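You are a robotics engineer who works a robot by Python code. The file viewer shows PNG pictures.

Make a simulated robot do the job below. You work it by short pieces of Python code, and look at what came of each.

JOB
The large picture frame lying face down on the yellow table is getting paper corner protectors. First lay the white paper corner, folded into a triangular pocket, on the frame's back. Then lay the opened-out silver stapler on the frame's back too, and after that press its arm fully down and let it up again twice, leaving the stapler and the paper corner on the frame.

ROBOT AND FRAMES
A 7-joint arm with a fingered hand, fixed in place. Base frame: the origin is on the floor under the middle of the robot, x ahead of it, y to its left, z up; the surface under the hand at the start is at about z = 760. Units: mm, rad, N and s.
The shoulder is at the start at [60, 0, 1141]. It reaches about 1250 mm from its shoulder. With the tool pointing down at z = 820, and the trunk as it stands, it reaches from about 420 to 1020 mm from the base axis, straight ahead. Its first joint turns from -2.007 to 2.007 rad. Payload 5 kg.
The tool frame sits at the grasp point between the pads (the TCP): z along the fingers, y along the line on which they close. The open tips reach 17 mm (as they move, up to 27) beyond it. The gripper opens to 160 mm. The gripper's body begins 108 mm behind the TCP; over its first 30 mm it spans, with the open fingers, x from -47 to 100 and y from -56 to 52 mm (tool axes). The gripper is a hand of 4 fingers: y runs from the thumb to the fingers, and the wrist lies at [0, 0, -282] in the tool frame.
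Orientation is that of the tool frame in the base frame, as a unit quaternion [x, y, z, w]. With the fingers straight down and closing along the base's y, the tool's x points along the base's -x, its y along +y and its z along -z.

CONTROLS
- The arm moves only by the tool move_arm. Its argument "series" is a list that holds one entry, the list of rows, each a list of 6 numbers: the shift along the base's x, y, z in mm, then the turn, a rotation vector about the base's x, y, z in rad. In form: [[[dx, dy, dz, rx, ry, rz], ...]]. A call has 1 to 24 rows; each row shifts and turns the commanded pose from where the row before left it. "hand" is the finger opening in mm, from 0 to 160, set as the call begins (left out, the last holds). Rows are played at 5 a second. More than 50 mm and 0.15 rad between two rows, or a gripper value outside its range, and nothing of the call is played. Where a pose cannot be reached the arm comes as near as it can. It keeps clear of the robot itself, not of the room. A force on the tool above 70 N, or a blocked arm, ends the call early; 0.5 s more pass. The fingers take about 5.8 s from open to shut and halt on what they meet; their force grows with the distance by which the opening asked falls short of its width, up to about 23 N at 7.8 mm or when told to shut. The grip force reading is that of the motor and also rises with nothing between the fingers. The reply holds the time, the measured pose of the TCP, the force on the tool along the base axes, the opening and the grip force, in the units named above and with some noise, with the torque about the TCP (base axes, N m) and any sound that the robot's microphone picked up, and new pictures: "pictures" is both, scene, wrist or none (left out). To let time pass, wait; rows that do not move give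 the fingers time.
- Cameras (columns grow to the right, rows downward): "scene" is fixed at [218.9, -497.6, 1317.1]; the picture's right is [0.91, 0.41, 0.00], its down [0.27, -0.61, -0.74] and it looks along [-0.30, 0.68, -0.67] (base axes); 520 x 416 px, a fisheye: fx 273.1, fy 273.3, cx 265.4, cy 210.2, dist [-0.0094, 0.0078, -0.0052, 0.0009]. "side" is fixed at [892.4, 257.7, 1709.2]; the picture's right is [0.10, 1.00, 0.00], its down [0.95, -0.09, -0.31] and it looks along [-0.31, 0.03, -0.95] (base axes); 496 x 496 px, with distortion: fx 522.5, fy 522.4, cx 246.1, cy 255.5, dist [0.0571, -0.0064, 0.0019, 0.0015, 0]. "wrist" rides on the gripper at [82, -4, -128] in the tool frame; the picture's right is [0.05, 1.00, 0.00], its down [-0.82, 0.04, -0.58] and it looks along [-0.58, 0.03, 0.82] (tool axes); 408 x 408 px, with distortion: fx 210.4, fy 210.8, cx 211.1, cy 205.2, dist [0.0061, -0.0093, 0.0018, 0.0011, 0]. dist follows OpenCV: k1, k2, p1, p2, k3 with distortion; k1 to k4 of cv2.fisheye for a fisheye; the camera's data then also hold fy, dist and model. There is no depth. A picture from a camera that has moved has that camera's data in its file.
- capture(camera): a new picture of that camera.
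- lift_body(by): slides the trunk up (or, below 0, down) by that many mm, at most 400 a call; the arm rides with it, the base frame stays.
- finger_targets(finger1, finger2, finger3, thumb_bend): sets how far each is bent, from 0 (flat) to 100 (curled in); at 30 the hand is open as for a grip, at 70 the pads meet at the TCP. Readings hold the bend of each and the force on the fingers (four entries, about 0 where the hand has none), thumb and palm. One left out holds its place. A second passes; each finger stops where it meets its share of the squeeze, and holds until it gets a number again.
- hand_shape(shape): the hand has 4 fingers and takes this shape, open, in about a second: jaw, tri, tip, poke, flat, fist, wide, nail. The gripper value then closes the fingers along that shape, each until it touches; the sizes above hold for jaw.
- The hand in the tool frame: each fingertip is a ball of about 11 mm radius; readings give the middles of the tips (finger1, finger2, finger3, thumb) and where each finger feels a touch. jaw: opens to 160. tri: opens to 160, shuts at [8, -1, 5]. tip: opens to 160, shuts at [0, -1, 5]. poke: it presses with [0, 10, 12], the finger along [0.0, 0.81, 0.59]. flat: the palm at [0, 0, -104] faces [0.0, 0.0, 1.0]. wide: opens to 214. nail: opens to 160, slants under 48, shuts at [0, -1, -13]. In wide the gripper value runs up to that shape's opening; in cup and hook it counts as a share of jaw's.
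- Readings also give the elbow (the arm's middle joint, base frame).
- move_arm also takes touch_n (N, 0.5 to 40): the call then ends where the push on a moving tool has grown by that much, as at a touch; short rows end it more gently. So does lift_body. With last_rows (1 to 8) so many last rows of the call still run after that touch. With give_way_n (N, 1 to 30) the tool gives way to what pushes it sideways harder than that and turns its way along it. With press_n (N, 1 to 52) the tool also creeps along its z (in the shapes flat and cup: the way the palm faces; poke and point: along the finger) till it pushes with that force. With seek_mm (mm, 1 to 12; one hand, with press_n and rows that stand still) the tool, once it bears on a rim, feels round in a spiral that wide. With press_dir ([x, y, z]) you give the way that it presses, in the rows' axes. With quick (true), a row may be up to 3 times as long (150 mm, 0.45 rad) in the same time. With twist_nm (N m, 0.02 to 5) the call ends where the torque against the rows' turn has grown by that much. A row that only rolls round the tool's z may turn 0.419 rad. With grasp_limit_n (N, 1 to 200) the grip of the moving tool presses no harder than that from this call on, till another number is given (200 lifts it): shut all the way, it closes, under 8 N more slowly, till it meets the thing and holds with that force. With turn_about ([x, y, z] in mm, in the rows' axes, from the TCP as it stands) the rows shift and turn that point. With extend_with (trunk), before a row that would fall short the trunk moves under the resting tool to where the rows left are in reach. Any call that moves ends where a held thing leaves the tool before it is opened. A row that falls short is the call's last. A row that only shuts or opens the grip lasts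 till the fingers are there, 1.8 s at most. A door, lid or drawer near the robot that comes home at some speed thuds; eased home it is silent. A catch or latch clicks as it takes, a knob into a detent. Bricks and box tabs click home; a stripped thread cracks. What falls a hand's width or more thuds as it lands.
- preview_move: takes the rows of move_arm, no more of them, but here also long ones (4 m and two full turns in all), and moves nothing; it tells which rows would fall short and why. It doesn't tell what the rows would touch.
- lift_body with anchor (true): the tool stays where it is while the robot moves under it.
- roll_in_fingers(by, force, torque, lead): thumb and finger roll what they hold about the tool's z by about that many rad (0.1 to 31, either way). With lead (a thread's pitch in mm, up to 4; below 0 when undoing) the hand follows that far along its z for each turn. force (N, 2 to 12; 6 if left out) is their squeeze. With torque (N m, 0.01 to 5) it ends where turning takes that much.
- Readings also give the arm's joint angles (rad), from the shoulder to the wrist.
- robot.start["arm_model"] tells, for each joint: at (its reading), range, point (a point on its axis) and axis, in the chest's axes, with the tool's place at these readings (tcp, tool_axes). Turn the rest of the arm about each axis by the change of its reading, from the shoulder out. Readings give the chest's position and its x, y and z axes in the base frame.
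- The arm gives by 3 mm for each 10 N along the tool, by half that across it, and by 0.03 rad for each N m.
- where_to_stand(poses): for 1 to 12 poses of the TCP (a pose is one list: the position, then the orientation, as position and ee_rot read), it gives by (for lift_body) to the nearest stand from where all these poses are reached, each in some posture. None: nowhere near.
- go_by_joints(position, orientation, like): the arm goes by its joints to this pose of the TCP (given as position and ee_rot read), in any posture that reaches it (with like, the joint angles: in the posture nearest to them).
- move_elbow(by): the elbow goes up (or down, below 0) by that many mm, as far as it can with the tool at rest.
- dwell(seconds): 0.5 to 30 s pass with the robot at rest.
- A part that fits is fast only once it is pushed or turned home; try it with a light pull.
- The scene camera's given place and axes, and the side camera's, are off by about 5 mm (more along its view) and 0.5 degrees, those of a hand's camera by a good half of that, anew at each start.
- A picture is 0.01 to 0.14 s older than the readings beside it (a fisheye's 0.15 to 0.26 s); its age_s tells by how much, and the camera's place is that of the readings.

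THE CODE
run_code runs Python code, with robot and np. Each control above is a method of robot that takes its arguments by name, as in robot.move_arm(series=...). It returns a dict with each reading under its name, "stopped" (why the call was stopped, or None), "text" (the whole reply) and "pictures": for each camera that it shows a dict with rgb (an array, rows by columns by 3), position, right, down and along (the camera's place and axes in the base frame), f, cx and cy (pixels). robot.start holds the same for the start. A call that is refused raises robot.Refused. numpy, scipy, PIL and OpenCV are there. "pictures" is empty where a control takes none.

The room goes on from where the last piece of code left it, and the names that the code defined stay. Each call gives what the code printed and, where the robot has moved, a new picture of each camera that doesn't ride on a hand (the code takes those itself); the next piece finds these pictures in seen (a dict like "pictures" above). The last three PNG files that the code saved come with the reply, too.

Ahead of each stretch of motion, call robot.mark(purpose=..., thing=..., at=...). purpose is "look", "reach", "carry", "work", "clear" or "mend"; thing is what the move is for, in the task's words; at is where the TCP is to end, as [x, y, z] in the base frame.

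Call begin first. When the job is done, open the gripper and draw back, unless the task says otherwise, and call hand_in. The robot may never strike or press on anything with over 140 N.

Request:
begin()

```text
The code runs in /workdir/runs/start0.
time_s: 0.0
position: [626.5, 276.9, 1019.0]
ee_rot: [0.0, 1.0, -0.001, 0.0]
contact_force: [0.4, -0.4, -0.2]
wrist_torque: [-0.02, 0.0, -0.04]
gripper_width: 160.1
grasp_force: 0.0
shape: jaw
bend: [30.0, 30.0, 30.0, 30.0]
finger forces: [0.1, 0.0, 0.1, 0.0, 0.0, 0.0]
fingertips: [[30.5, 90.2, 7.0], [0.5, 89.8, 6.1], [-30.1, 89.4, 6.4], [0.1, -91.7, 3.7]]
joint angles: [-0.178, 0.473, 0.349, 1.84, -0.206, 0.864, -0.944]
elbow: [314.2, 59.2, 1568.4]
trunk travel left (down, up): [-496.0, 494.0]
chest position: [0.9, 0.7, 1141.1]
chest axes: [[1.0, 0.0004, -0.0001], [-0.0004, 1.0, -0.0001], [0.0001, 0.0001, 1.0]]
at 0 s; pictures: scene, side
```

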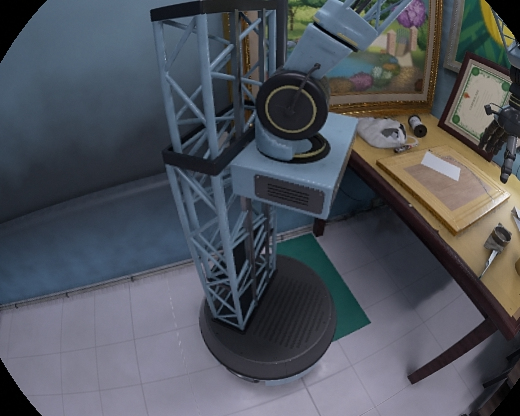

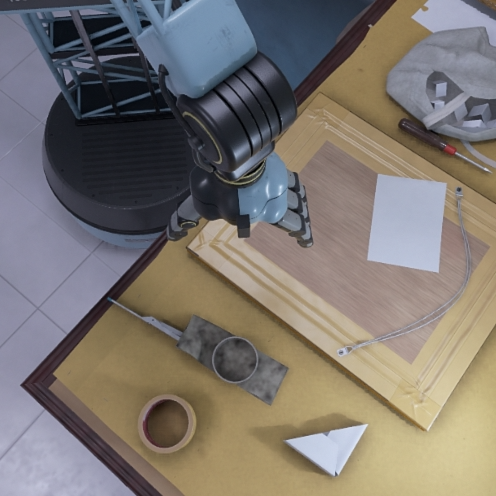

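```python
from PIL import Image
import cv2
print(robot.start.keys())
print(robot.start['arm_model'])
P={}
for c in ['scene','side','wrist']:
    r=robot.capture(camera=c)
    P[c]=r['pictures'][c]
    print({k:v for k,v in P[c].items() if k!='rgb'})
def save(p,name,box=None,s=2):
    im=Image.fromarray(p['rgb'] if isinstance(p,dict) else p)
    if box: im=im.crop(box)
    im=im.resize((int(im.width*s),int(im.height*s)),Image.BICUBIC)
    im.save(name)
save(P['side'],'side.png',s=2.4)
save(P['scene'],'scene.png',box=(340,80,520,340),s=5)
save(P['wrist'],'wrist.png',s=2.5)
```

```text
dict_keys(['stopped', 'text', 'time_s', 'position', 'ee_rot', 'contact_force', 'wrist_torque', 'gripper_width', 'grasp_force', 'shape', 'bend', 'finger forces', 'fingertips', 'joint angles', 'elbow', 'trunk travel left (down, up)', 'chest position', 'chest axes', 'pictures', 'arm_model'])
{'at': [-0.17855, 0.47264, 0.34959, 1.83993, -0.20647, 0.86464, -0.94352], 'range': [[-1.95477, 1.95477], [-0.31416, 2.70526], [-2.56563, 2.56563], [0.03491, 2.56563], [-2.86234, 2.86234], [-2.00713, 2.00713], [-3.00197, 3.00197]], 'point': [[59.9, -0.2, -99.9], [59.9, -0.2, 0.1], [127.0, 11.9, 133.4], [316.5, 61.1, 426.1], [434.7, 136.0, 362.6], [627.6, 276.0, 159.2], [627.6, 276.0, 89.2]], 'axis': [[0.0001, 0.0001, -1.0], [-0.1777, 0.9841, 0.0001], [0.4479, 0.0808, 0.8904], [-0.4671, 0.8703, 0.1561], [0.6158, 0.4469, -0.6489], [-0.5872, 0.8094, 0.0001], [0.0, 0.0001, -1.0]], 'slides': [False, False, False, False, False, False, False], 'tcp': [627.6, 276.0, -122.5], 'tool_axes': [[-1.0, -0.0004, 0.0], [-0.0004, 1.0, 0.0001], [0.0, 0.0001, -1.0]]}
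{'position': array([ 218.9, -497.6, 1317.1]), 'right': array([0.9141, 0.4056, 0.    ]), 'down': array([ 0.272 , -0.6131, -0.7417]), 'along': array([-0.3008,  0.678 , -0.6707]), 'f': 273.1, 'cx': 265.4, 'cy': 210.2, 'fy': 273.3, 'dist': array([-0.0094,  0.0078, -0.0052,  0.0009]), 'model': 'fisheye', 'age_s': 0.253}
{'position': array([ 892.4,  257.7, 1709.2]), 'right': array([0.0991, 0.9951, 0.    ]), 'down': array([ 0.9462, -0.0943, -0.3095]), 'along': array([-0.308 ,  0.0307, -0.9509]), 'f': 522.5, 'cx': 246.1, 'cy': 255.5, 'fy': 522.4, 'dist': array([ 0.0571, -0.0064,  0.0019,  0.0015,  0.    ]), 'model': 'radial', 'age_s': 0.041}
{'position': array([ 544.6,  272.1, 1146.1]), 'right': array([-5.170e-02,  9.986e-01,  4.000e-04]), 'down': array([0.8163, 0.0421, 0.5761]), 'along': array([ 0.5753,  0.0301, -0.8174]), 'f': 210.4, 'cx': 211.1, 'cy': 205.2, 'fy': 210.8, 'dist': array([ 0.0061, -0.0093,  0.0018,  0.0011,  0.    ]), 'model': 'radial', 'age_s': 0.047}
at 0 s; pictures: side.png, scene.png, wrist.png
```

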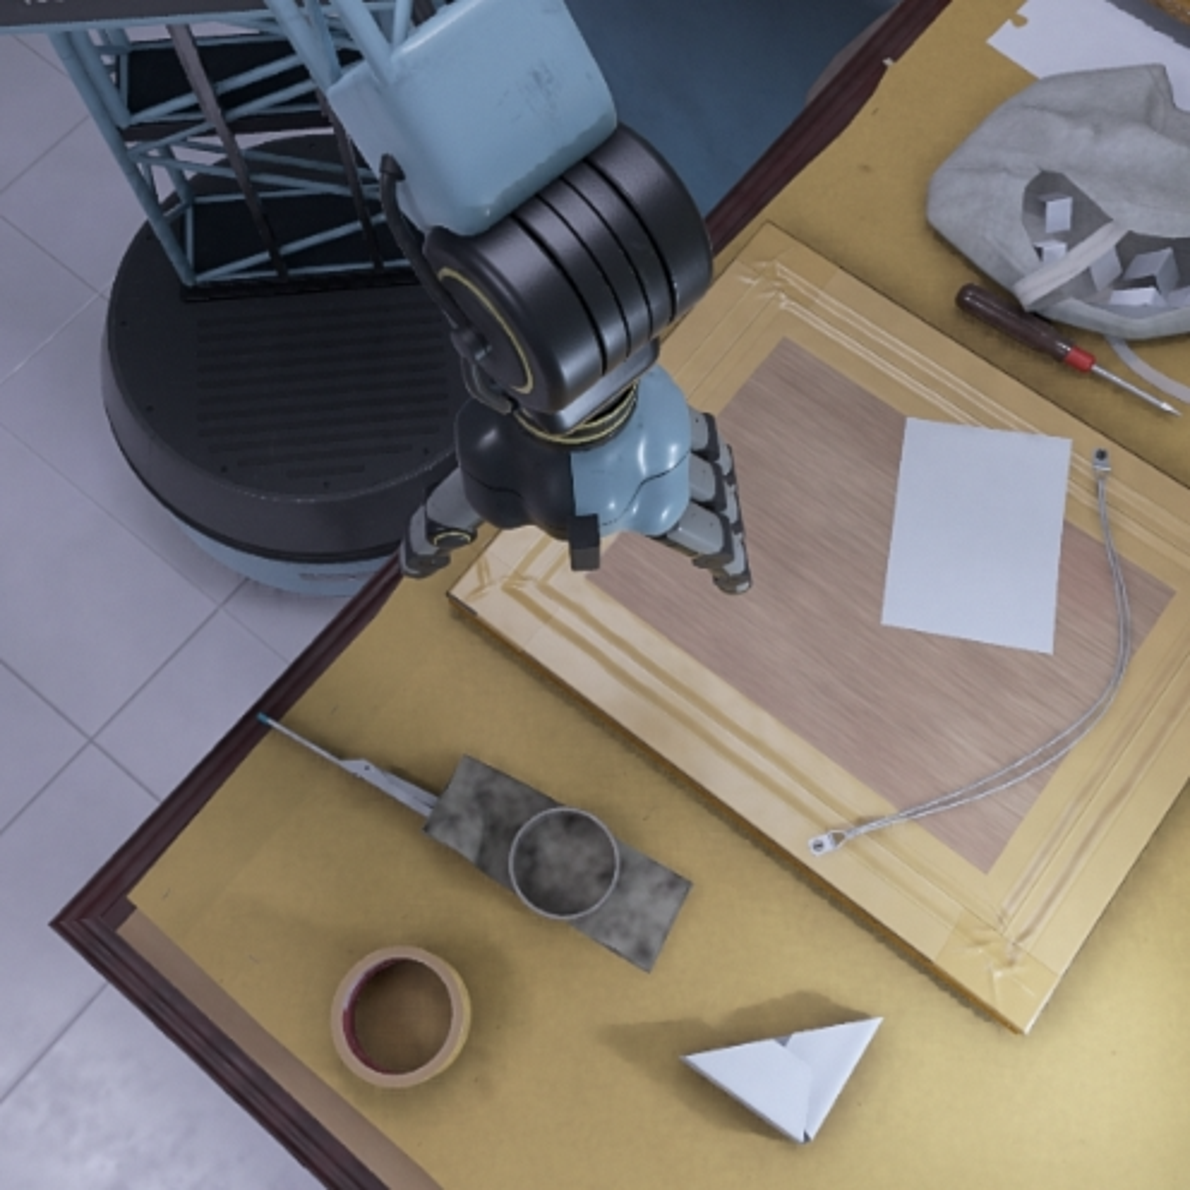

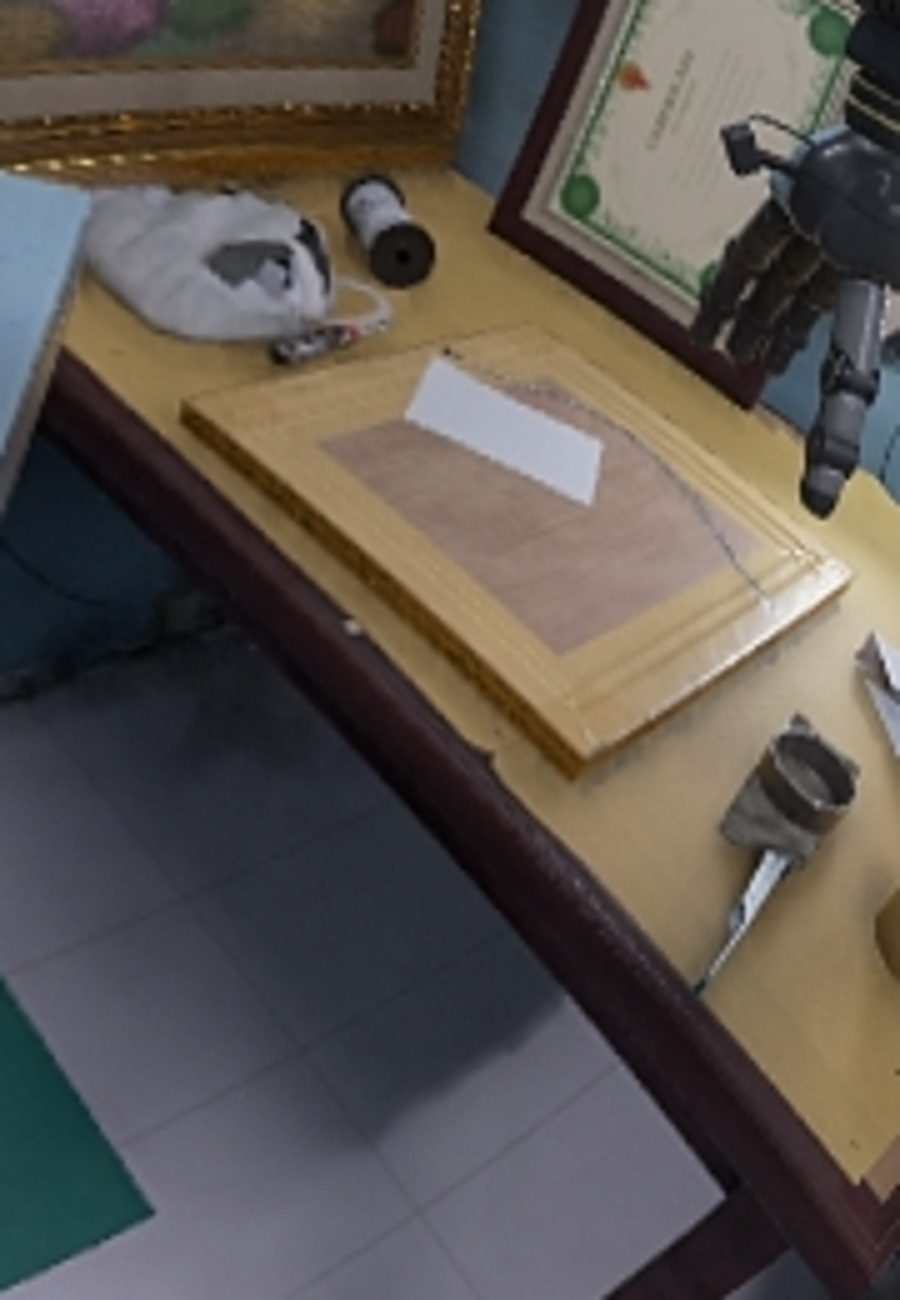

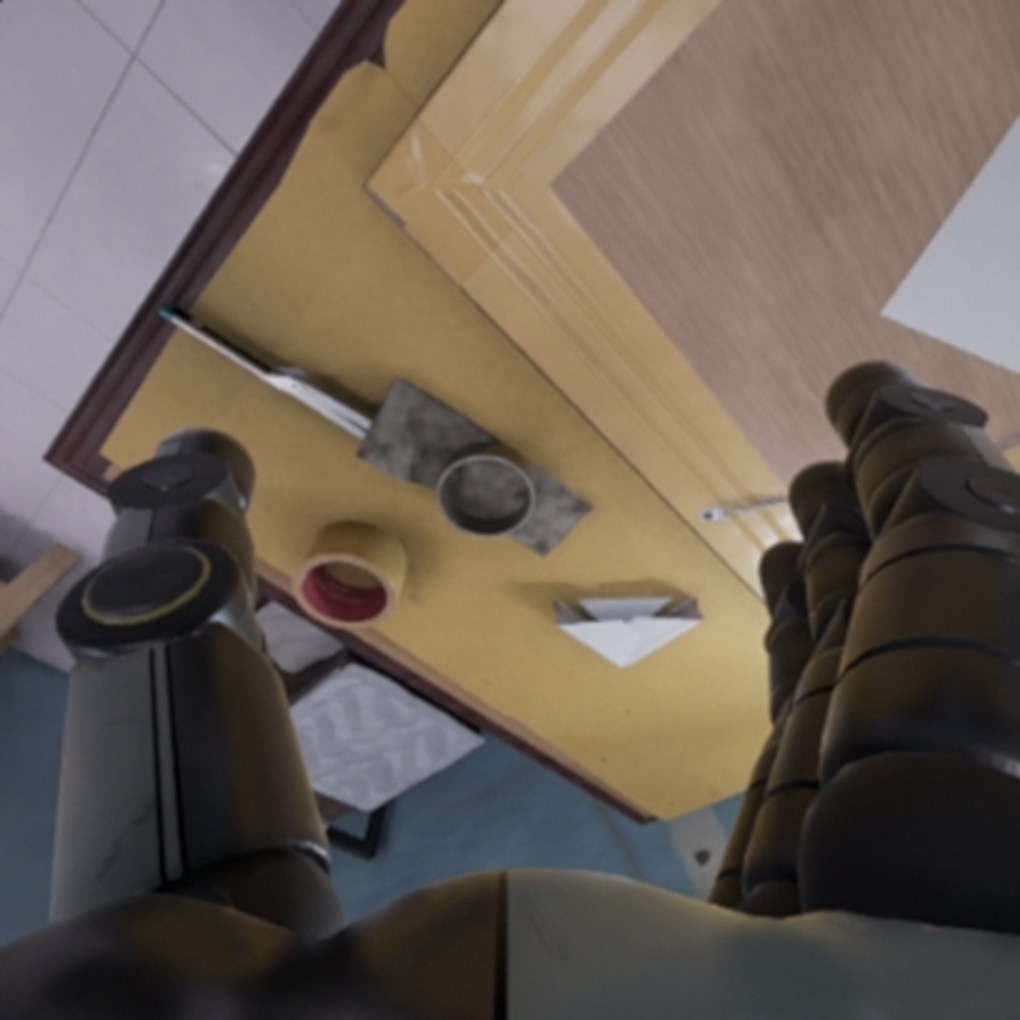

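```python
def avg(c,n=8):
    L=[robot.capture(camera=c)['pictures'][c] for i in range(n)]
    p=dict(L[-1]); p['rgb']=np.clip(np.mean([l['rgb'].astype(float) for l in L],0)+.5,0,255).astype(np.uint8)
    for k in ['position','right','down','along']:
        p[k]=np.mean([l[k] for l in L],0)
    return p
P0={c:avg(c) for c in ['scene','side','wrist']}
from PIL import ImageDraw
def zoom(p,name,box,s=8,grid=10,pts=None,gam=1.0):
    a=p['rgb']
    if gam!=1: a=(255*(a/255.)**gam).astype(np.uint8)
    im=Image.fromarray(a).crop(box)
    im=im.resize((int(im.width*s),int(im.height*s)),Image.LANCZOS)
    d=ImageDraw.Draw(im)
    if grid:
        for x in range((box[0]//grid+1)*grid,box[2],grid):
            X=(x-box[0]+.5)*s; d.line([(X,0),(X,8)],fill='red'); d.text((X+2,8),str(x),fill='red')
        for y in range((box[1]//grid+1)*grid,box[3],grid):
            Y=(y-box[1]+.5)*s; d.line([(0,Y),(8,Y)],fill='red'); d.text((10,Y-5),str(y),fill='red')
    if pts is not None:
        for i,(u,v) in enumerate(pts):
            X=(u-box[0]+.5)*s;Y=(v-box[1]+.5)*s
            d.ellipse([X-3,Y-3,X+3,Y+3],outline='lime'); d.text((X+4,Y+2),str(i),fill='lime')
    im.save(name)
zoom(P0['side'],'a.png',(95,280,235,380),8)
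zoom(P0['wrist'],'b.png',(55,110,175,200),9)
zoom(P0['scene'],'c.png',(460,195,520,290),11)
```

```text
at 0 s; pictures: a.png, b.png, c.png
```

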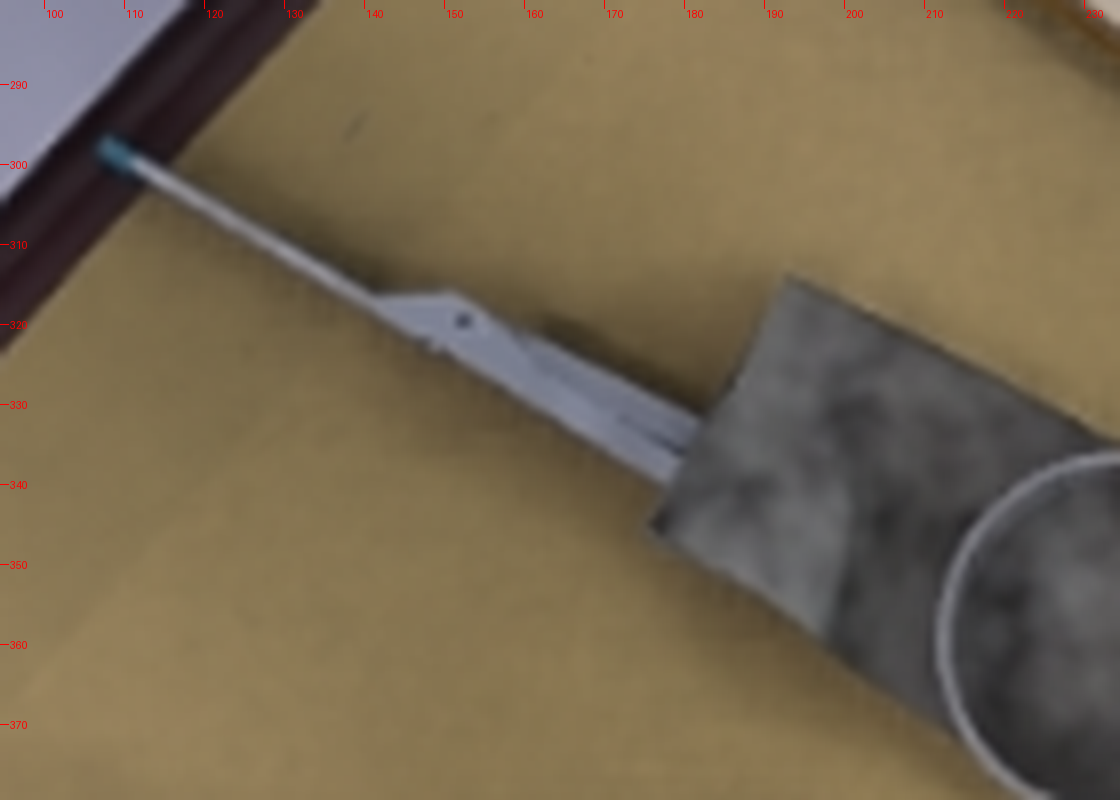

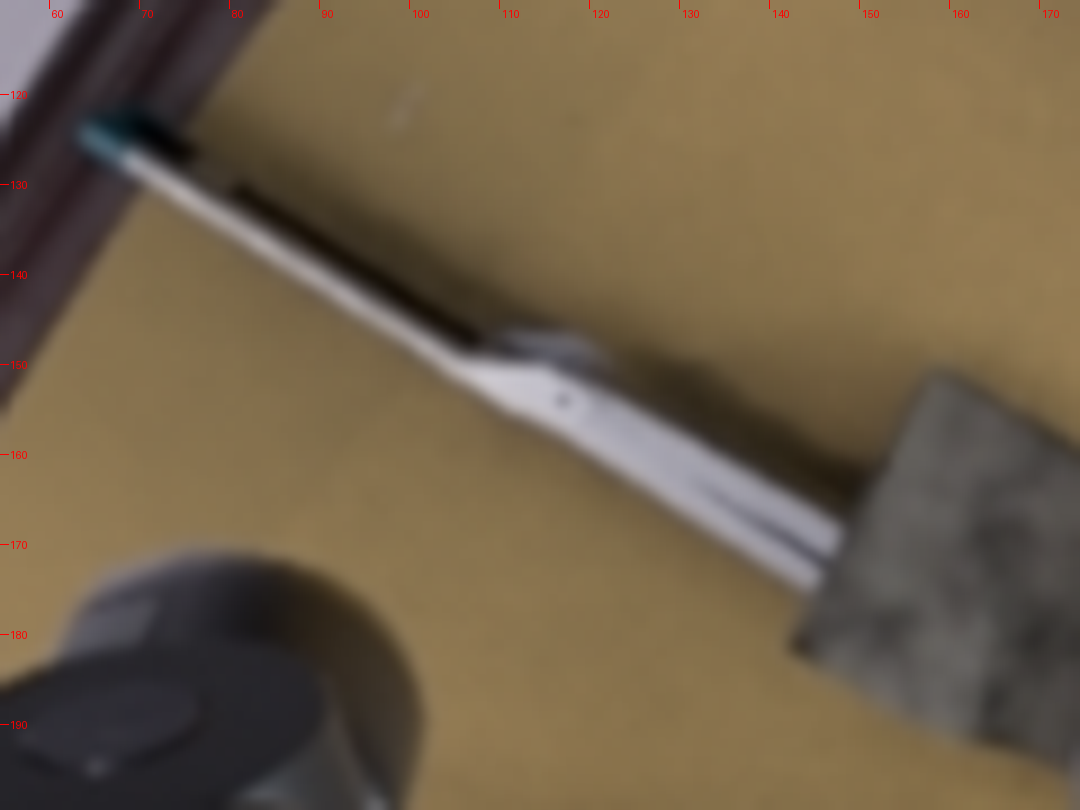

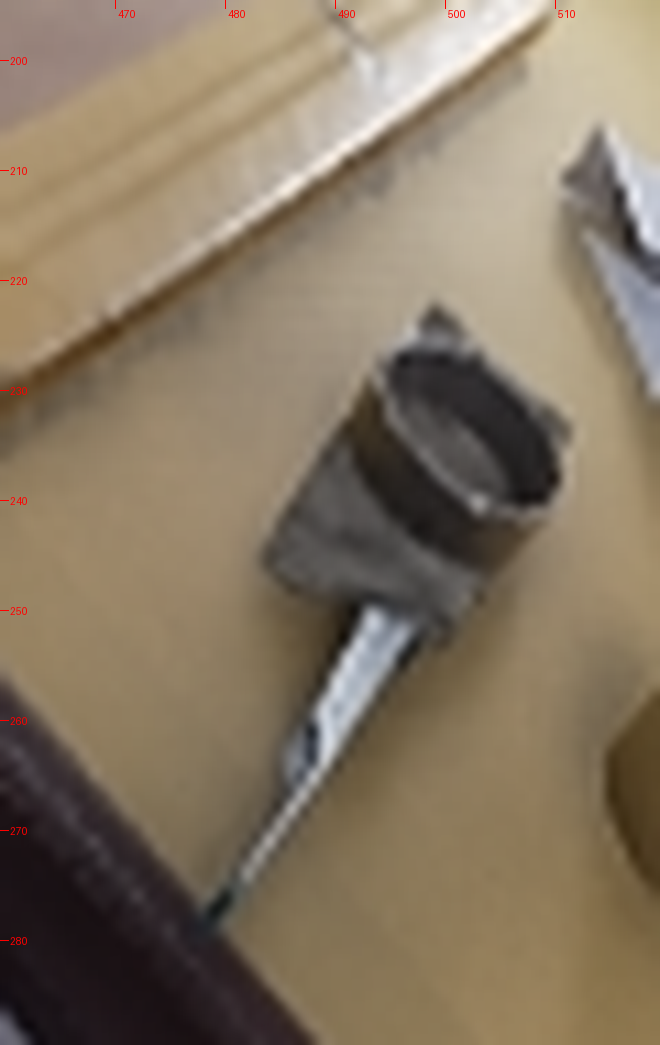

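```python
from scipy.spatial.transform import Rotation as Rot
def KD(p):
    return np.array([[p['f'],0,p['cx']],[0,p.get('fy',p['f']),p['cy']],[0,0,1.]]),np.array(p['dist'],float)
def Rm(p):
    R=np.array([p['right'],p['down'],p['along']],float)
    U,S,Vt=np.linalg.svd(R); return U@Vt
def ray(p,uv):
    K,D=KD(p); a=np.array(uv,float).reshape(1,1,2)
    n=cv2.fisheye.undistortPoints(a,K,D) if p['model']=='fisheye' else cv2.undistortPoints(a,K,D)
    d=Rm(p).T@np.array([n[0,0,0],n[0,0,1],1]); return np.array(p['position'],float),d/np.linalg.norm(d)
def proj(p,X):
    K,D=KD(p); X=np.atleast_2d(np.array(X,float)); c=(X-p['position'])@Rm(p).T
    if p['model']=='fisheye': u,_=cv2.fisheye.projectPoints(c.reshape(-1,1,3),np.zeros(3),np.zeros(3),K,D)
    else: u,_=cv2.projectPoints(c.reshape(-1,1,3),np.zeros(3),np.zeros(3),K,D)
    return u.reshape(-1,2)
def onz(p,uv,z):
    o,d=ray(p,uv); return o+d*(z-o[2])/d[2]
def tri(obs):
    A=np.zeros((3,3));b=np.zeros(3);rs=[ray(p,uv) for p,uv in obs]
    for o,d in rs:
        M=np.eye(3)-np.outer(d,d);A+=M;b+=M@o
    X=np.linalg.solve(A,b)
    return X.round(1),[round(float(np.linalg.norm(np.cross(X-o,d))),1) for o,d in rs]
np.set_printoptions(suppress=True,precision=3,linewidth=150)
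zoom(P0['side'],'a.png',(165,300,305,415),8)
zoom(P0['wrist'],'b.png',(135,140,245,230),10)
zoom(P0['side'],'c.png',(270,405,380,490),10)
```

```text
at 0 s; pictures: a.png, b.png, c.png
```

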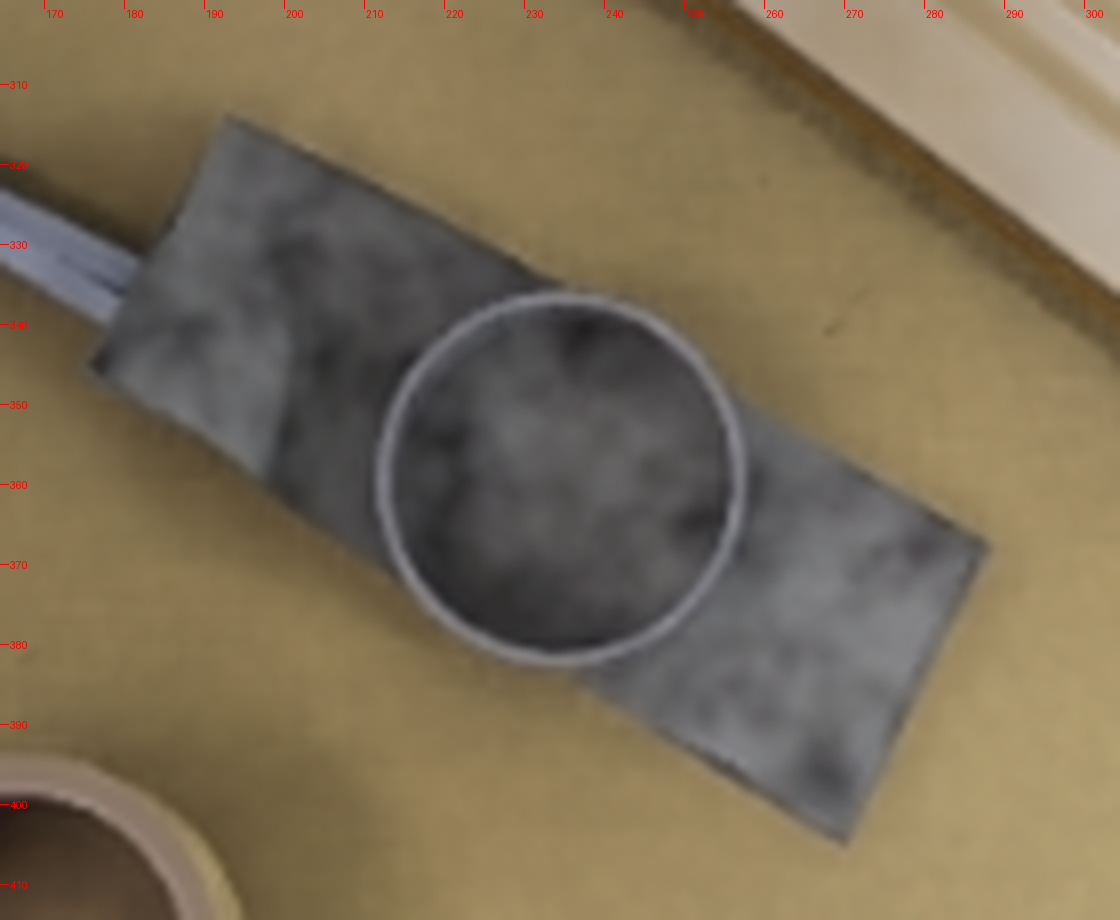

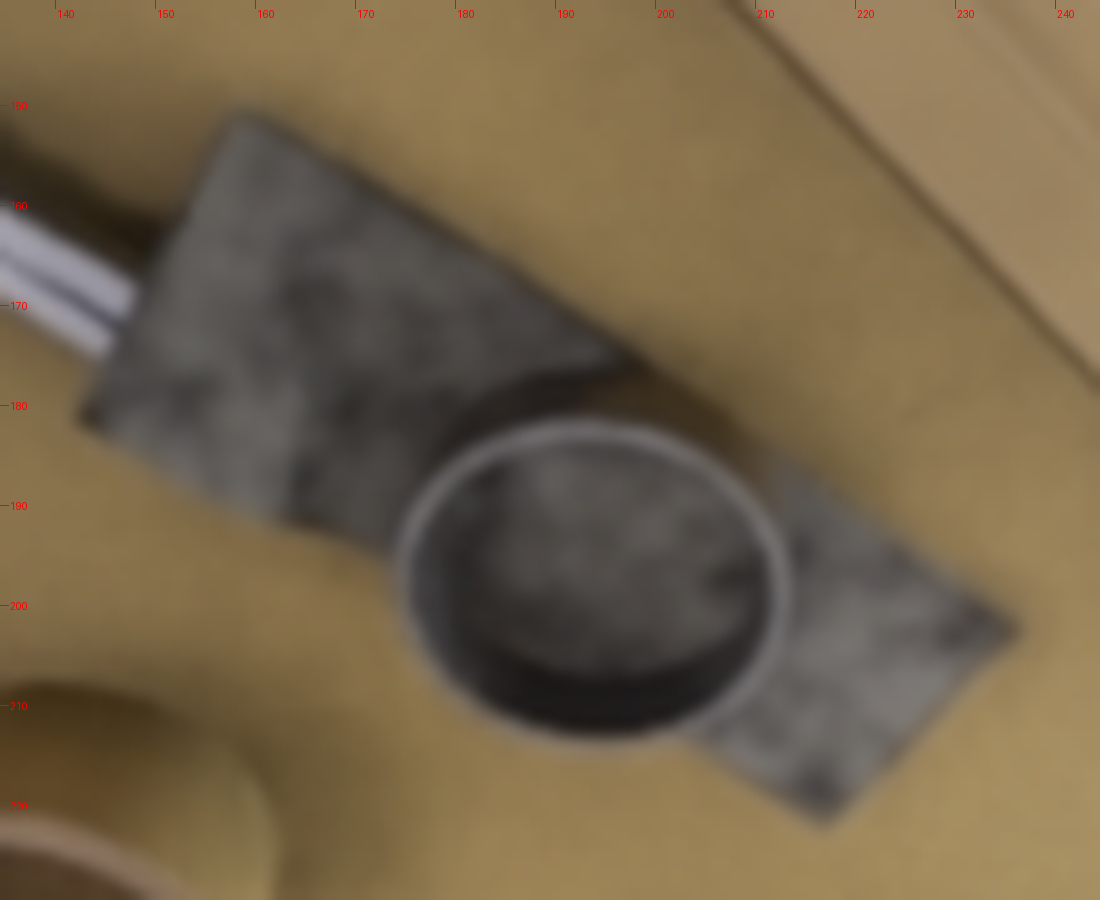

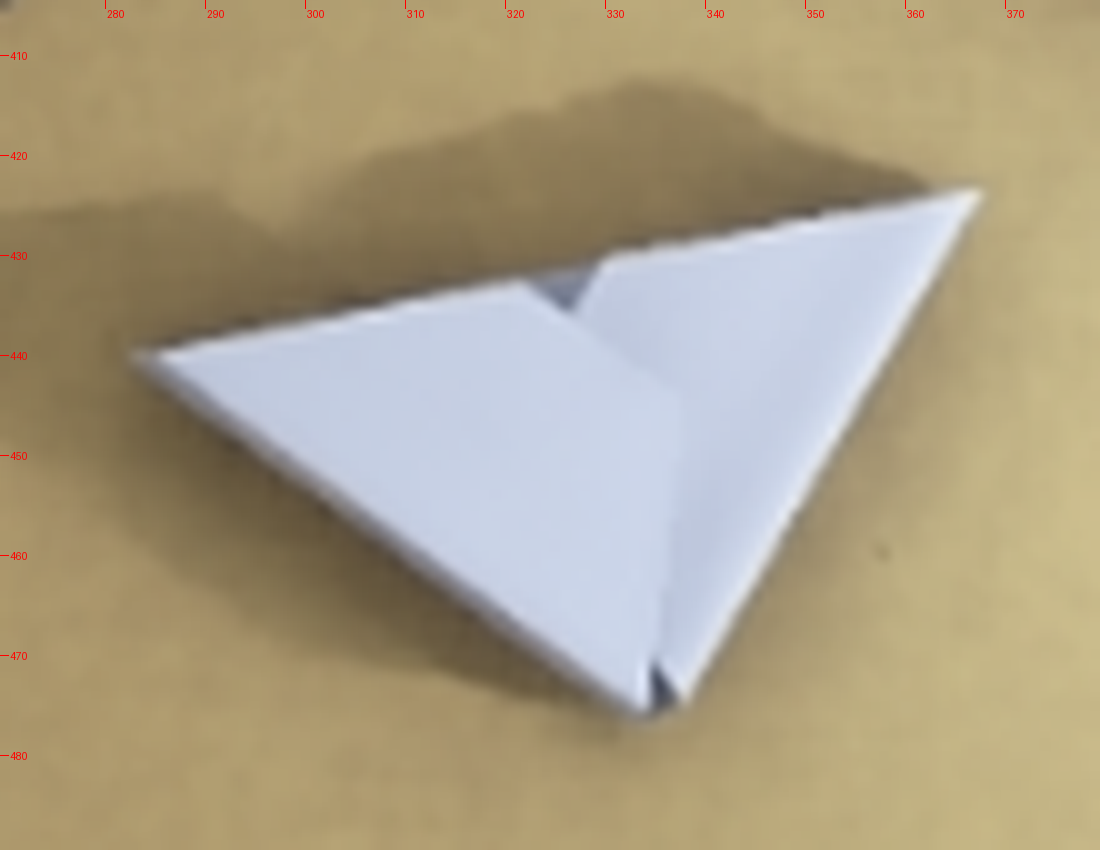

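```python
S,W,C=P0['side'],P0['wrist'],P0['scene']
print('plate A',tri([(S,(193,313.7)),(W,(158.5,150))]),tri([(S,(193,313.7)),(W,(158.5,150)),(C,(483,245.5))]))
print('plate B',tri([(S,(175.5,345.5)),(W,(142,181.5))]),tri([(S,(175.5,345.5)),(W,(142,181.5)),(C,(499.5,253.5))]))
print('plate C',tri([(S,(288.3,367.8)),(W,(237,202.3))]),tri([(S,(288.3,367.8)),(W,(237,202.3)),(C,(499,222))]))
print('plate D',tri([(S,(270,405.3)),(W,(217,222.5))]),tri([(S,(270,405.3)),(W,(217,222.5)),(C,(511.5,233))]))
print('st tip',tri([(S,(107.3,297.7)),(W,(63.5,124))]),tri([(S,(107.3,297.7)),(W,(63.5,124)),(C,(478,279))]))
print('st pin',tri([(S,(152.4,319.5)),(W,(117,153.9))]))
print('ring c',tri([(S,(234.6,359.2)),(W,(193.7,197.7))]))
zoom(W,'a.png',(210,225,295,280),12)
zoom(W,'b.png',(130,50,310,230),6)
zoom(S,'c.png',(170,80,496,440),3.3,grid=20)
```

```text
plate A (array([689.7, 181.5, 769.9]), [0.9, 0.9]) (array([690.4, 181.8, 773.8]), [0.9, 2.2, 1.9])
plate B (array([747. , 148.7, 788.9]), [0.7, 0.7]) (array([747.1, 149. , 790.4]), [0.7, 1.1, 0.8])
plate C (array([801.9, 342. , 765.4]), [0.4, 0.4]) (array([801.2, 341. , 775.8]), [1.7, 5.3, 4.1])
plate D (array([861.6, 302.4, 765.1]), [0.2, 0.2]) (array([859.8, 302.4, 773.9]), [2.2, 4.2, 3.2])
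st tip (array([647.6,  30. , 781.9]), [0.9, 0.9]) (array([647.1,  28. , 777.2]), [1.3, 2.1, 1.1])
st pin (array([695.8, 109.4, 782.9]), [0.6, 0.6])
ring c (array([780.4, 248.8, 787.2]), [0.1, 0.1])
at 0 s; pictures: a.png, b.png, c.png
```

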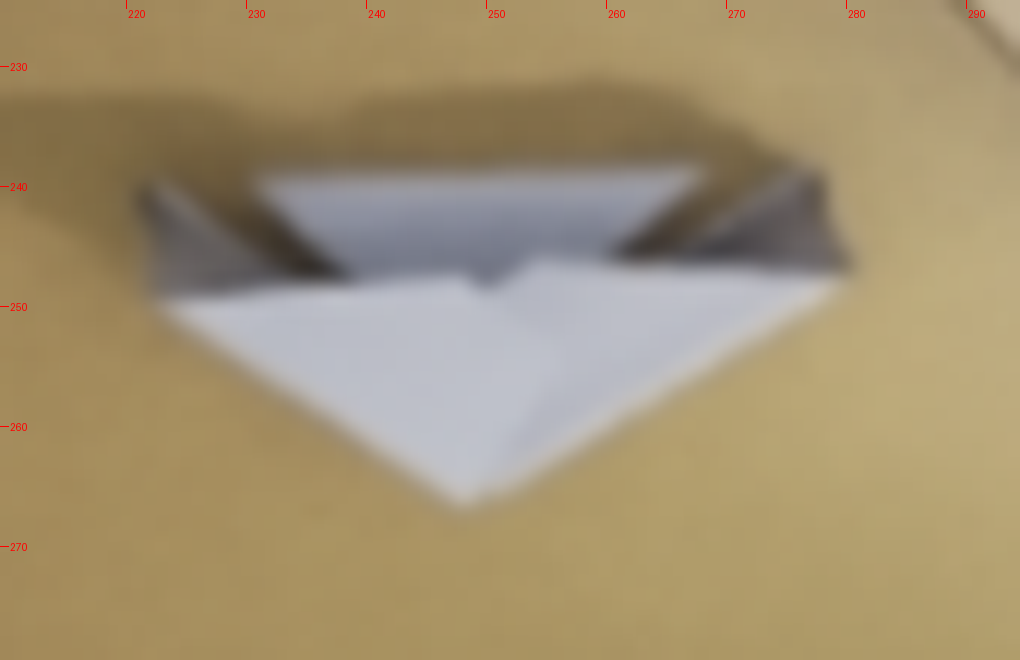

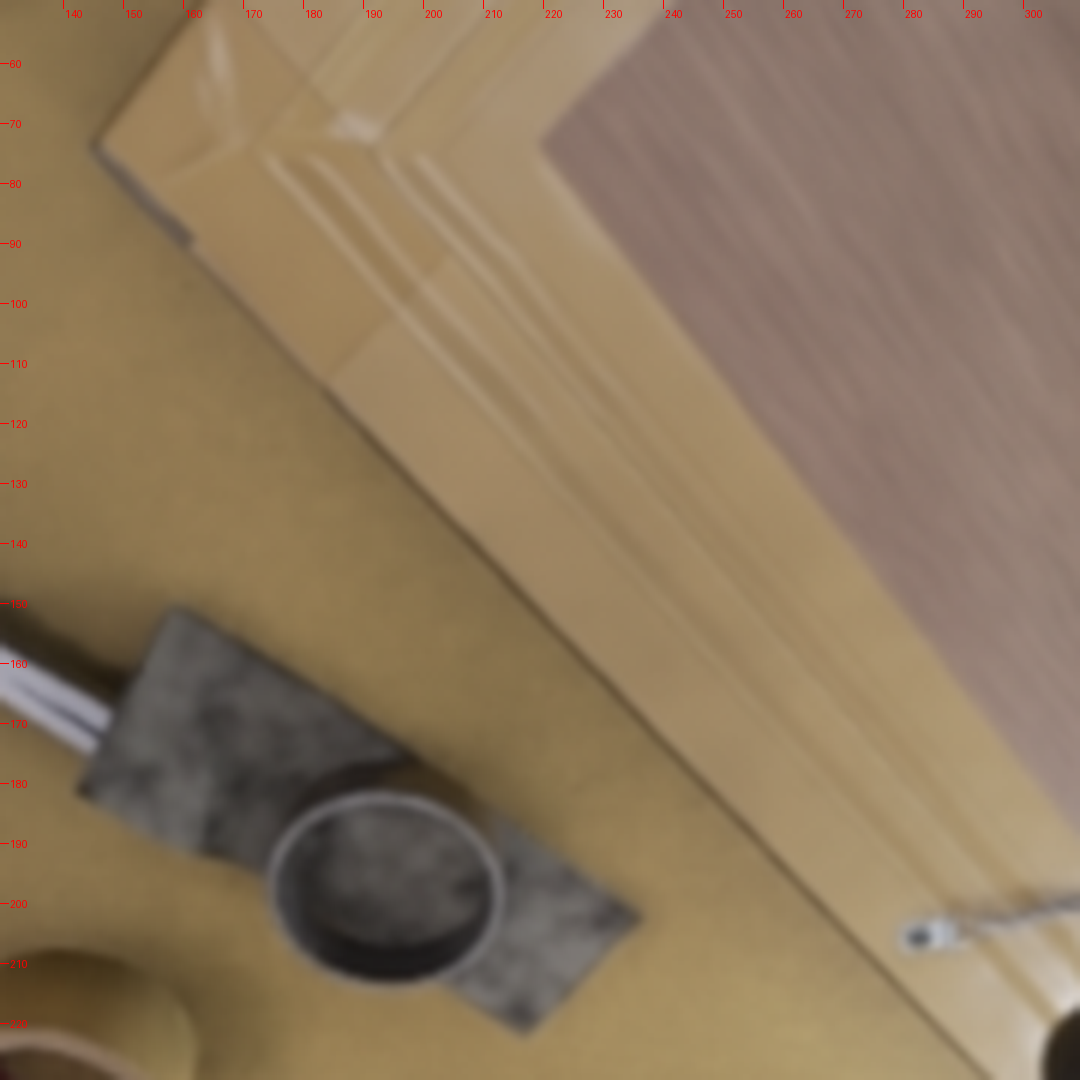

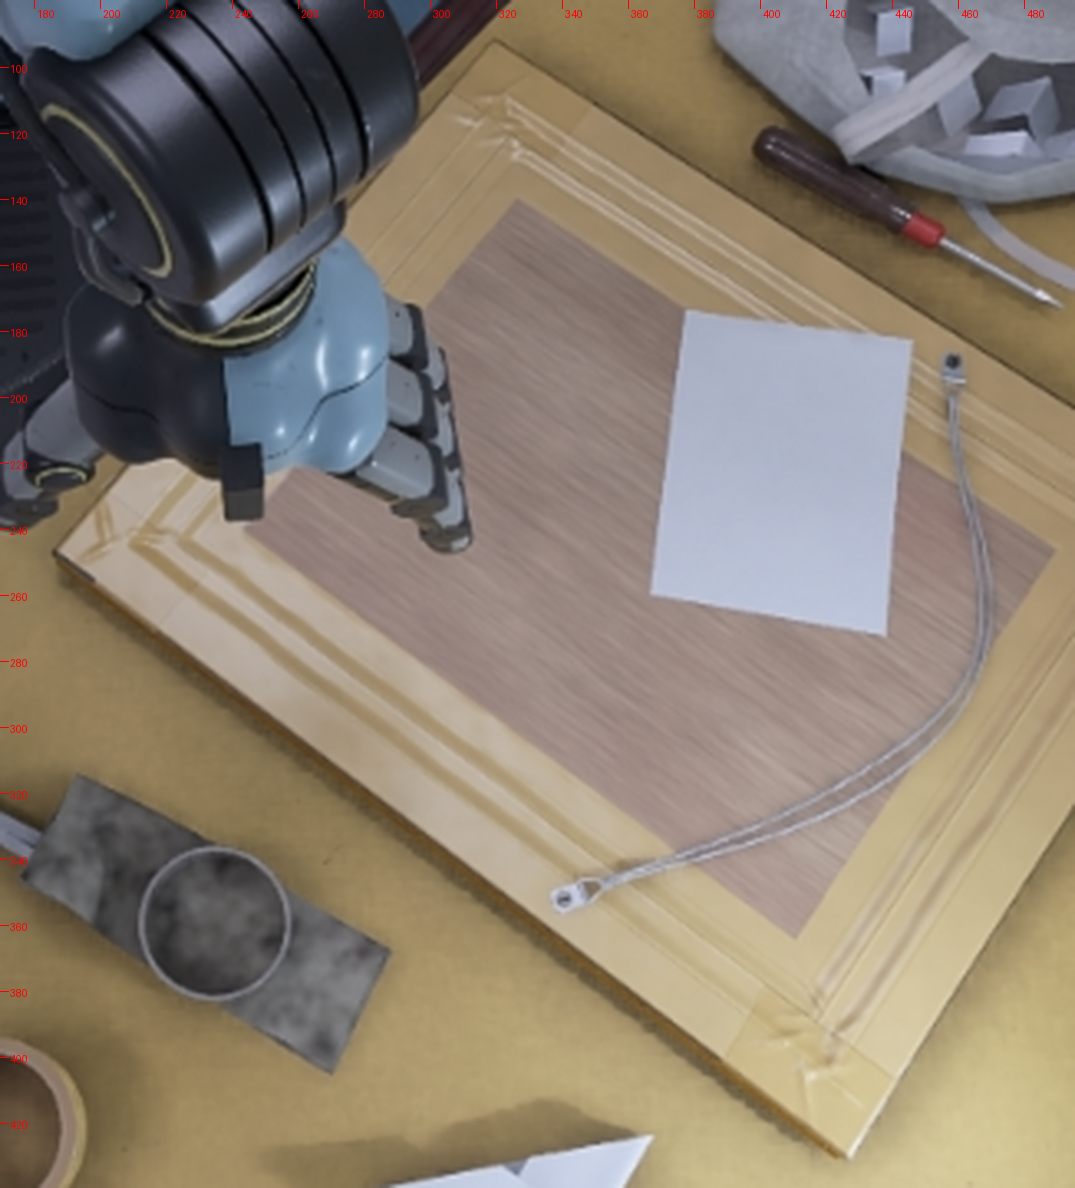

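```python
print('pc L',tri([(S,(284.5,440.2)),(W,(222,249.7))]))
print('pc R',tri([(S,(367.8,423.3)),(W,(280.5,247.5))]),tri([(S,(367.8,423.3)),(W,(280.5,247.5)),(C,(514.5,206))]))
print('pc apex',tri([(S,(334,475.7)),(W,(248,267))]))
print('pc notch',tri([(S,(326.7,435.6)),(W,(250,249))]))
print('pc notchL',tri([(S,(321.7,432.5)),(W,(248,247.3))]))
print('pc notchR',tri([(S,(330,430)),(W,(254,246))]))
print('bottom L',onz(W,(221.3,239.5),762),'R',onz(W,(277.5,238),762), onz(W,(230,239),762),onz(W,(269,238),762))
print('frame corner',tri([(S,(186,246.5)),(W,(145,74))]))
print('frame inner',tri([(S,(243.3,240)),(W,(219.3,74))]))
print('screw',tri([(S,(340.3,352)),(W,(282.5,205.3))]))
print('sheet',tri([(S,(366.7,259.6)),(W,(352,126))]))
for n,uv in dict(c1=(186,246.5),c2=(319.5,91.5),c3=(426.5,430),i1=(243.3,240),i2=(326,139.5),i3=(489.5,246),i4=(411,363.5),s1=(366.7,259.6),s2=(377,173),s3=(446,182.5),s4=(438,272),screw=(340.3,352)).items():
    print(n,onz(S,uv,787))
print('tape',onz(S,(166,423),810))
zoom(C,'a.png',(365,130,520,290),7)
```

```text
pc L (array([918.8, 317.8, 796.4]), [0.2, 0.2])
pc R (array([906.1, 457.1, 794.3]), [1.1, 1.1]) (array([905.7, 454.7, 802.8]), [1.5, 5.8, 5.6])
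pc apex (array([978.5, 389.5, 796.3]), [0.4, 0.4])
pc notch (array([918.7, 387. , 790.9]), [1.4, 1.4])
pc notchL (array([913.1, 380.4, 791. ]), [0.5, 0.5])
pc notchR (array([910.6, 395. , 788.4]), [0.5, 0.5])
bottom L [919.001 317.361 762.   ] R [906.374 457.351 762.   ] [916.128 339.07  762.   ] [907.516 436.149 762.   ]
frame corner (array([568.6, 179. , 796.4]), [0.7, 0.7])
frame inner (array([564. , 285. , 790.3]), [0.1, 0.1])
screw (array([786.5, 432.1, 791.8]), [0.2, 0.2])
sheet (array([624.7, 506.8, 790.5]), [0.2, 0.2])
c1 [564.983 177.604 787.   ]
c2 [255.774 472.462 787.   ]
c3 [924.636 553.763 787.   ]
i1 [562.775 285.265 787.   ]
i2 [367.371 469.913 787.   ]
i3 [619.417 735.43  787.   ]
i4 [816.475 550.74  787.   ]
s1 [623.566 507.968 787.   ]
s2 [450.701 557.623 787.   ]
s3 [484.412 684.846 787.   ]
s4 [659.549 632.018 787.   ]
screw [785.874 433.203 787.   ]
tape [873.33  128.435 810.   ]
at 0 s; pictures: a.png
```

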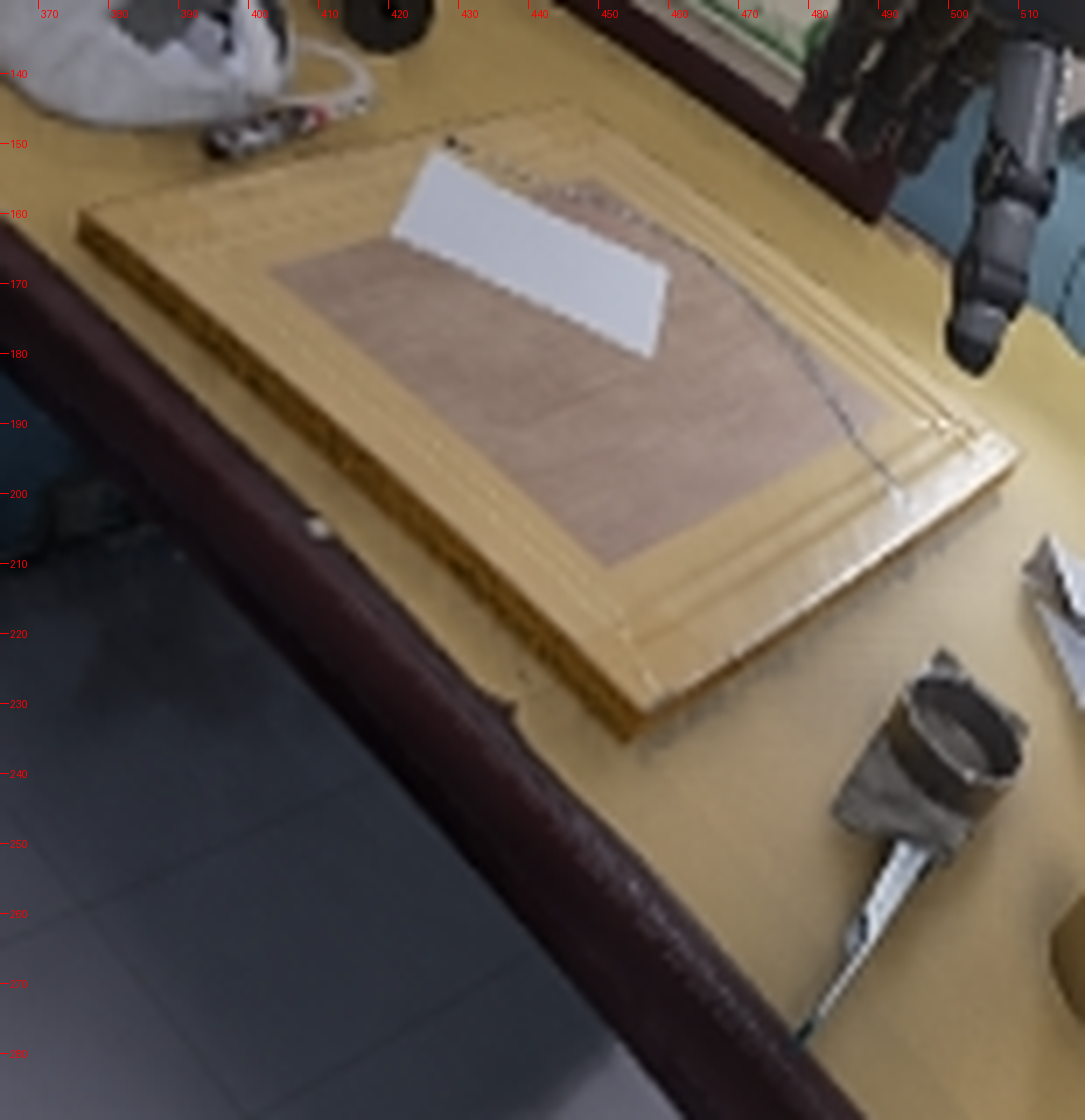

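```python
def Rtool(ydir_deg,tiltx=0,tilty=0):
    # fingers down, tool y at this azimuth; then turns about tool x, tool y (deg)
    t=np.radians(ydir_deg); y=np.array([np.cos(t),np.sin(t),0]); z=np.array([0,0,-1.]); x=np.cross(y,z)
    return Rot.from_matrix(np.c_[x,y,z])*Rot.from_euler('x',tiltx,degrees=True)*Rot.from_euler('y',tilty,degrees=True)
cur=dict(p=np.array([627.,276.5,1019.]),R=Rtool(90))
def pose(p,R): return list(map(float,p))+list(map(float,R.as_quat()))
def prev(p,R):
    return robot.preview_move(series=[[list(map(float,np.r_[np.array(p)-cur['p'],(R*cur['R'].inv()).as_rotvec()]))]])['text']
for z in (880,805):
    print(prev([943,391,z],Rtool(5)))
print(robot.where_to_stand(poses=[pose([943,391,880],Rtool(5)),pose([943,391,800],Rtool(5)),pose([690,480,835],Rtool(5)),pose([696,109,780],Rtool(-31)),pose([520,400,810],Rtool(0))])['text'])
```

```text
every row is in reach
fingertips at the last pose, as now bent (base frame): [[1031.0, 428.0, 873.0], [1033.0, 399.0, 873.0], [1036.0, 369.0, 873.0], [852.0, 383.0, 876.0]]
would fall short: row 1 (row 1: the arm is stretched; short by 4.0 mm and 0.017 rad; no clear posture reaches the last pose from here; it does with the tool turned by [0.401, -0.332, 0.0] rad about the base axes; with extend_with the robot looks for a place from which the rows are in reach)
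fingertips at the last pose, as now bent (base frame): [[1031.0, 428.0, 798.0], [1033.0, 399.0, 798.0], [1036.0, 369.0, 798.0], [852.0, 383.0, 801.0]]
by: None
at 0 s; pictures: scene, side
```

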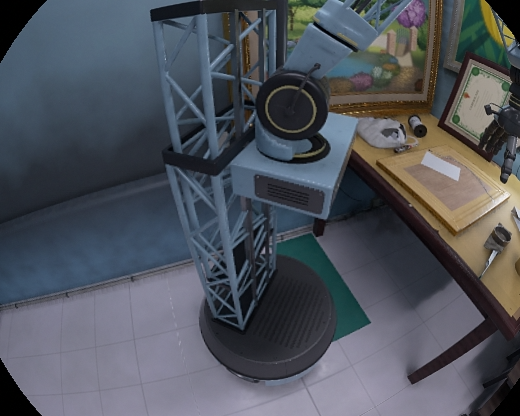

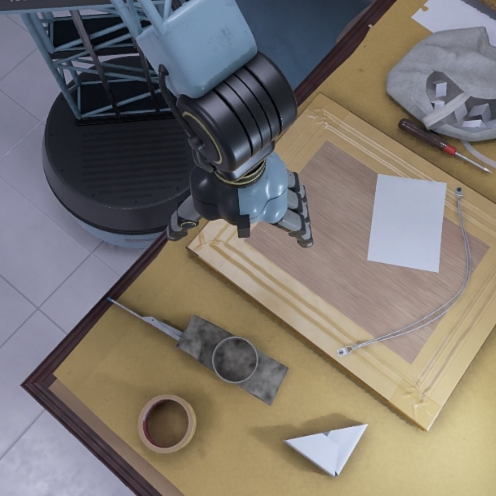

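```python
from scipy.spatial.transform import Slerp
def rows_to(pts,R1=None,vmax=42,wmax=0.135,nmin=2,rot_span=(0,1),blend=30):
    # smooth path from the commanded pose through via points to the last point
    pts=[cur['p']]+[np.array(p,float) for p in np.atleast_2d(pts)]
    R0=cur['R']; R1=R0 if R1 is None else R1
    path=[pts[0]]
    for i in range(1,len(pts)-1):
        a,b,c=pts[i-1],pts[i],pts[i+1]
        r1=min(blend,np.linalg.norm(b-a)/2); r2=min(blend,np.linalg.norm(c-b)/2)
        p0=b+(a-b)/np.linalg.norm(a-b)*r1; p2=b+(c-b)/np.linalg.norm(c-b)*r2
        for t in np.linspace(0,1,12): path.append((1-t)**2*p0+2*t*(1-t)*b+t*t*p2)
    path.append(pts[-1]); path=np.array(path)
    L=np.r_[0,np.cumsum(np.linalg.norm(np.diff(path,axis=0),axis=1)+1e-9)]
    rv=(R1*R0.inv()).as_rotvec()
    for n in range(nmin,200):
        t=(np.arange(n)+.5)/n; e=min(0.5,2.5/n)
        w=np.minimum(1,np.minimum(t,1-t)/e); s=np.r_[0,np.cumsum(w)]/w.sum()
        X=np.c_[[np.interp(s*L[-1],L,path[:,k]) for k in range(3)]].T
        sr=np.clip((s-rot_span[0])/(rot_span[1]-rot_span[0]),0,1)
        rows=np.c_[np.diff(X,axis=0),np.outer(np.diff(sr),rv)]
        if np.linalg.norm(rows[:,:3],axis=1).max()<=vmax and np.linalg.norm(rows[:,3:],axis=1).max()<=wmax: break
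    return rows
last={}
def play(rows,show=True,**kw):
    global last
    rows=np.array(rows,float)
    for i in range(0,len(rows),24):
        ch=rows[i:i+24]
        last=robot.move_arm(series=[ch.tolist()],**kw)
        if last['stopped']:
            cur['p']=np.array(last['position'],float); cur['R']=Rot.from_quat(last['ee_rot']); break
        for r in ch:
            cur['p']=cur['p']+r[:3]; cur['R']=Rot.from_rotvec(r[3:])*cur['R']
    if show: print(last['text']); print('cmd',cur['p'],'rot err',(Rot.from_quat(last['ee_rot'])*cur['R'].inv()).as_rotvec())
    return last
def tips(r=None):
    r=r or last
    return np.array(r['position'])+Rot.from_quat(r['ee_rot']).apply(np.array(r['fingertips']))
Rp=Rtool(5,-4)
print(prev([947,391,797],Rp))
rows=rows_to([[900,380,920],[942,390.5,868]],Rp,blend=60,rot_span=(0,.92))
print(len(rows), robot.preview_move(series=[rows.tolist()])['text'])
```

```text
every row is in reach
fingertips at the last pose, as now bent (base frame): [[1035.0, 428.0, 796.0], [1038.0, 399.0, 796.0], [1040.0, 369.0, 796.0], [857.0, 383.0, 786.0]]
15 every row is in reach
fingertips at the last pose, as now bent (base frame): [[1030.0, 428.0, 867.0], [1033.0, 398.0, 867.0], [1036.0, 369.0, 867.0], [852.0, 383.0, 857.0]]
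at 0 s; pictures: scene, side
```

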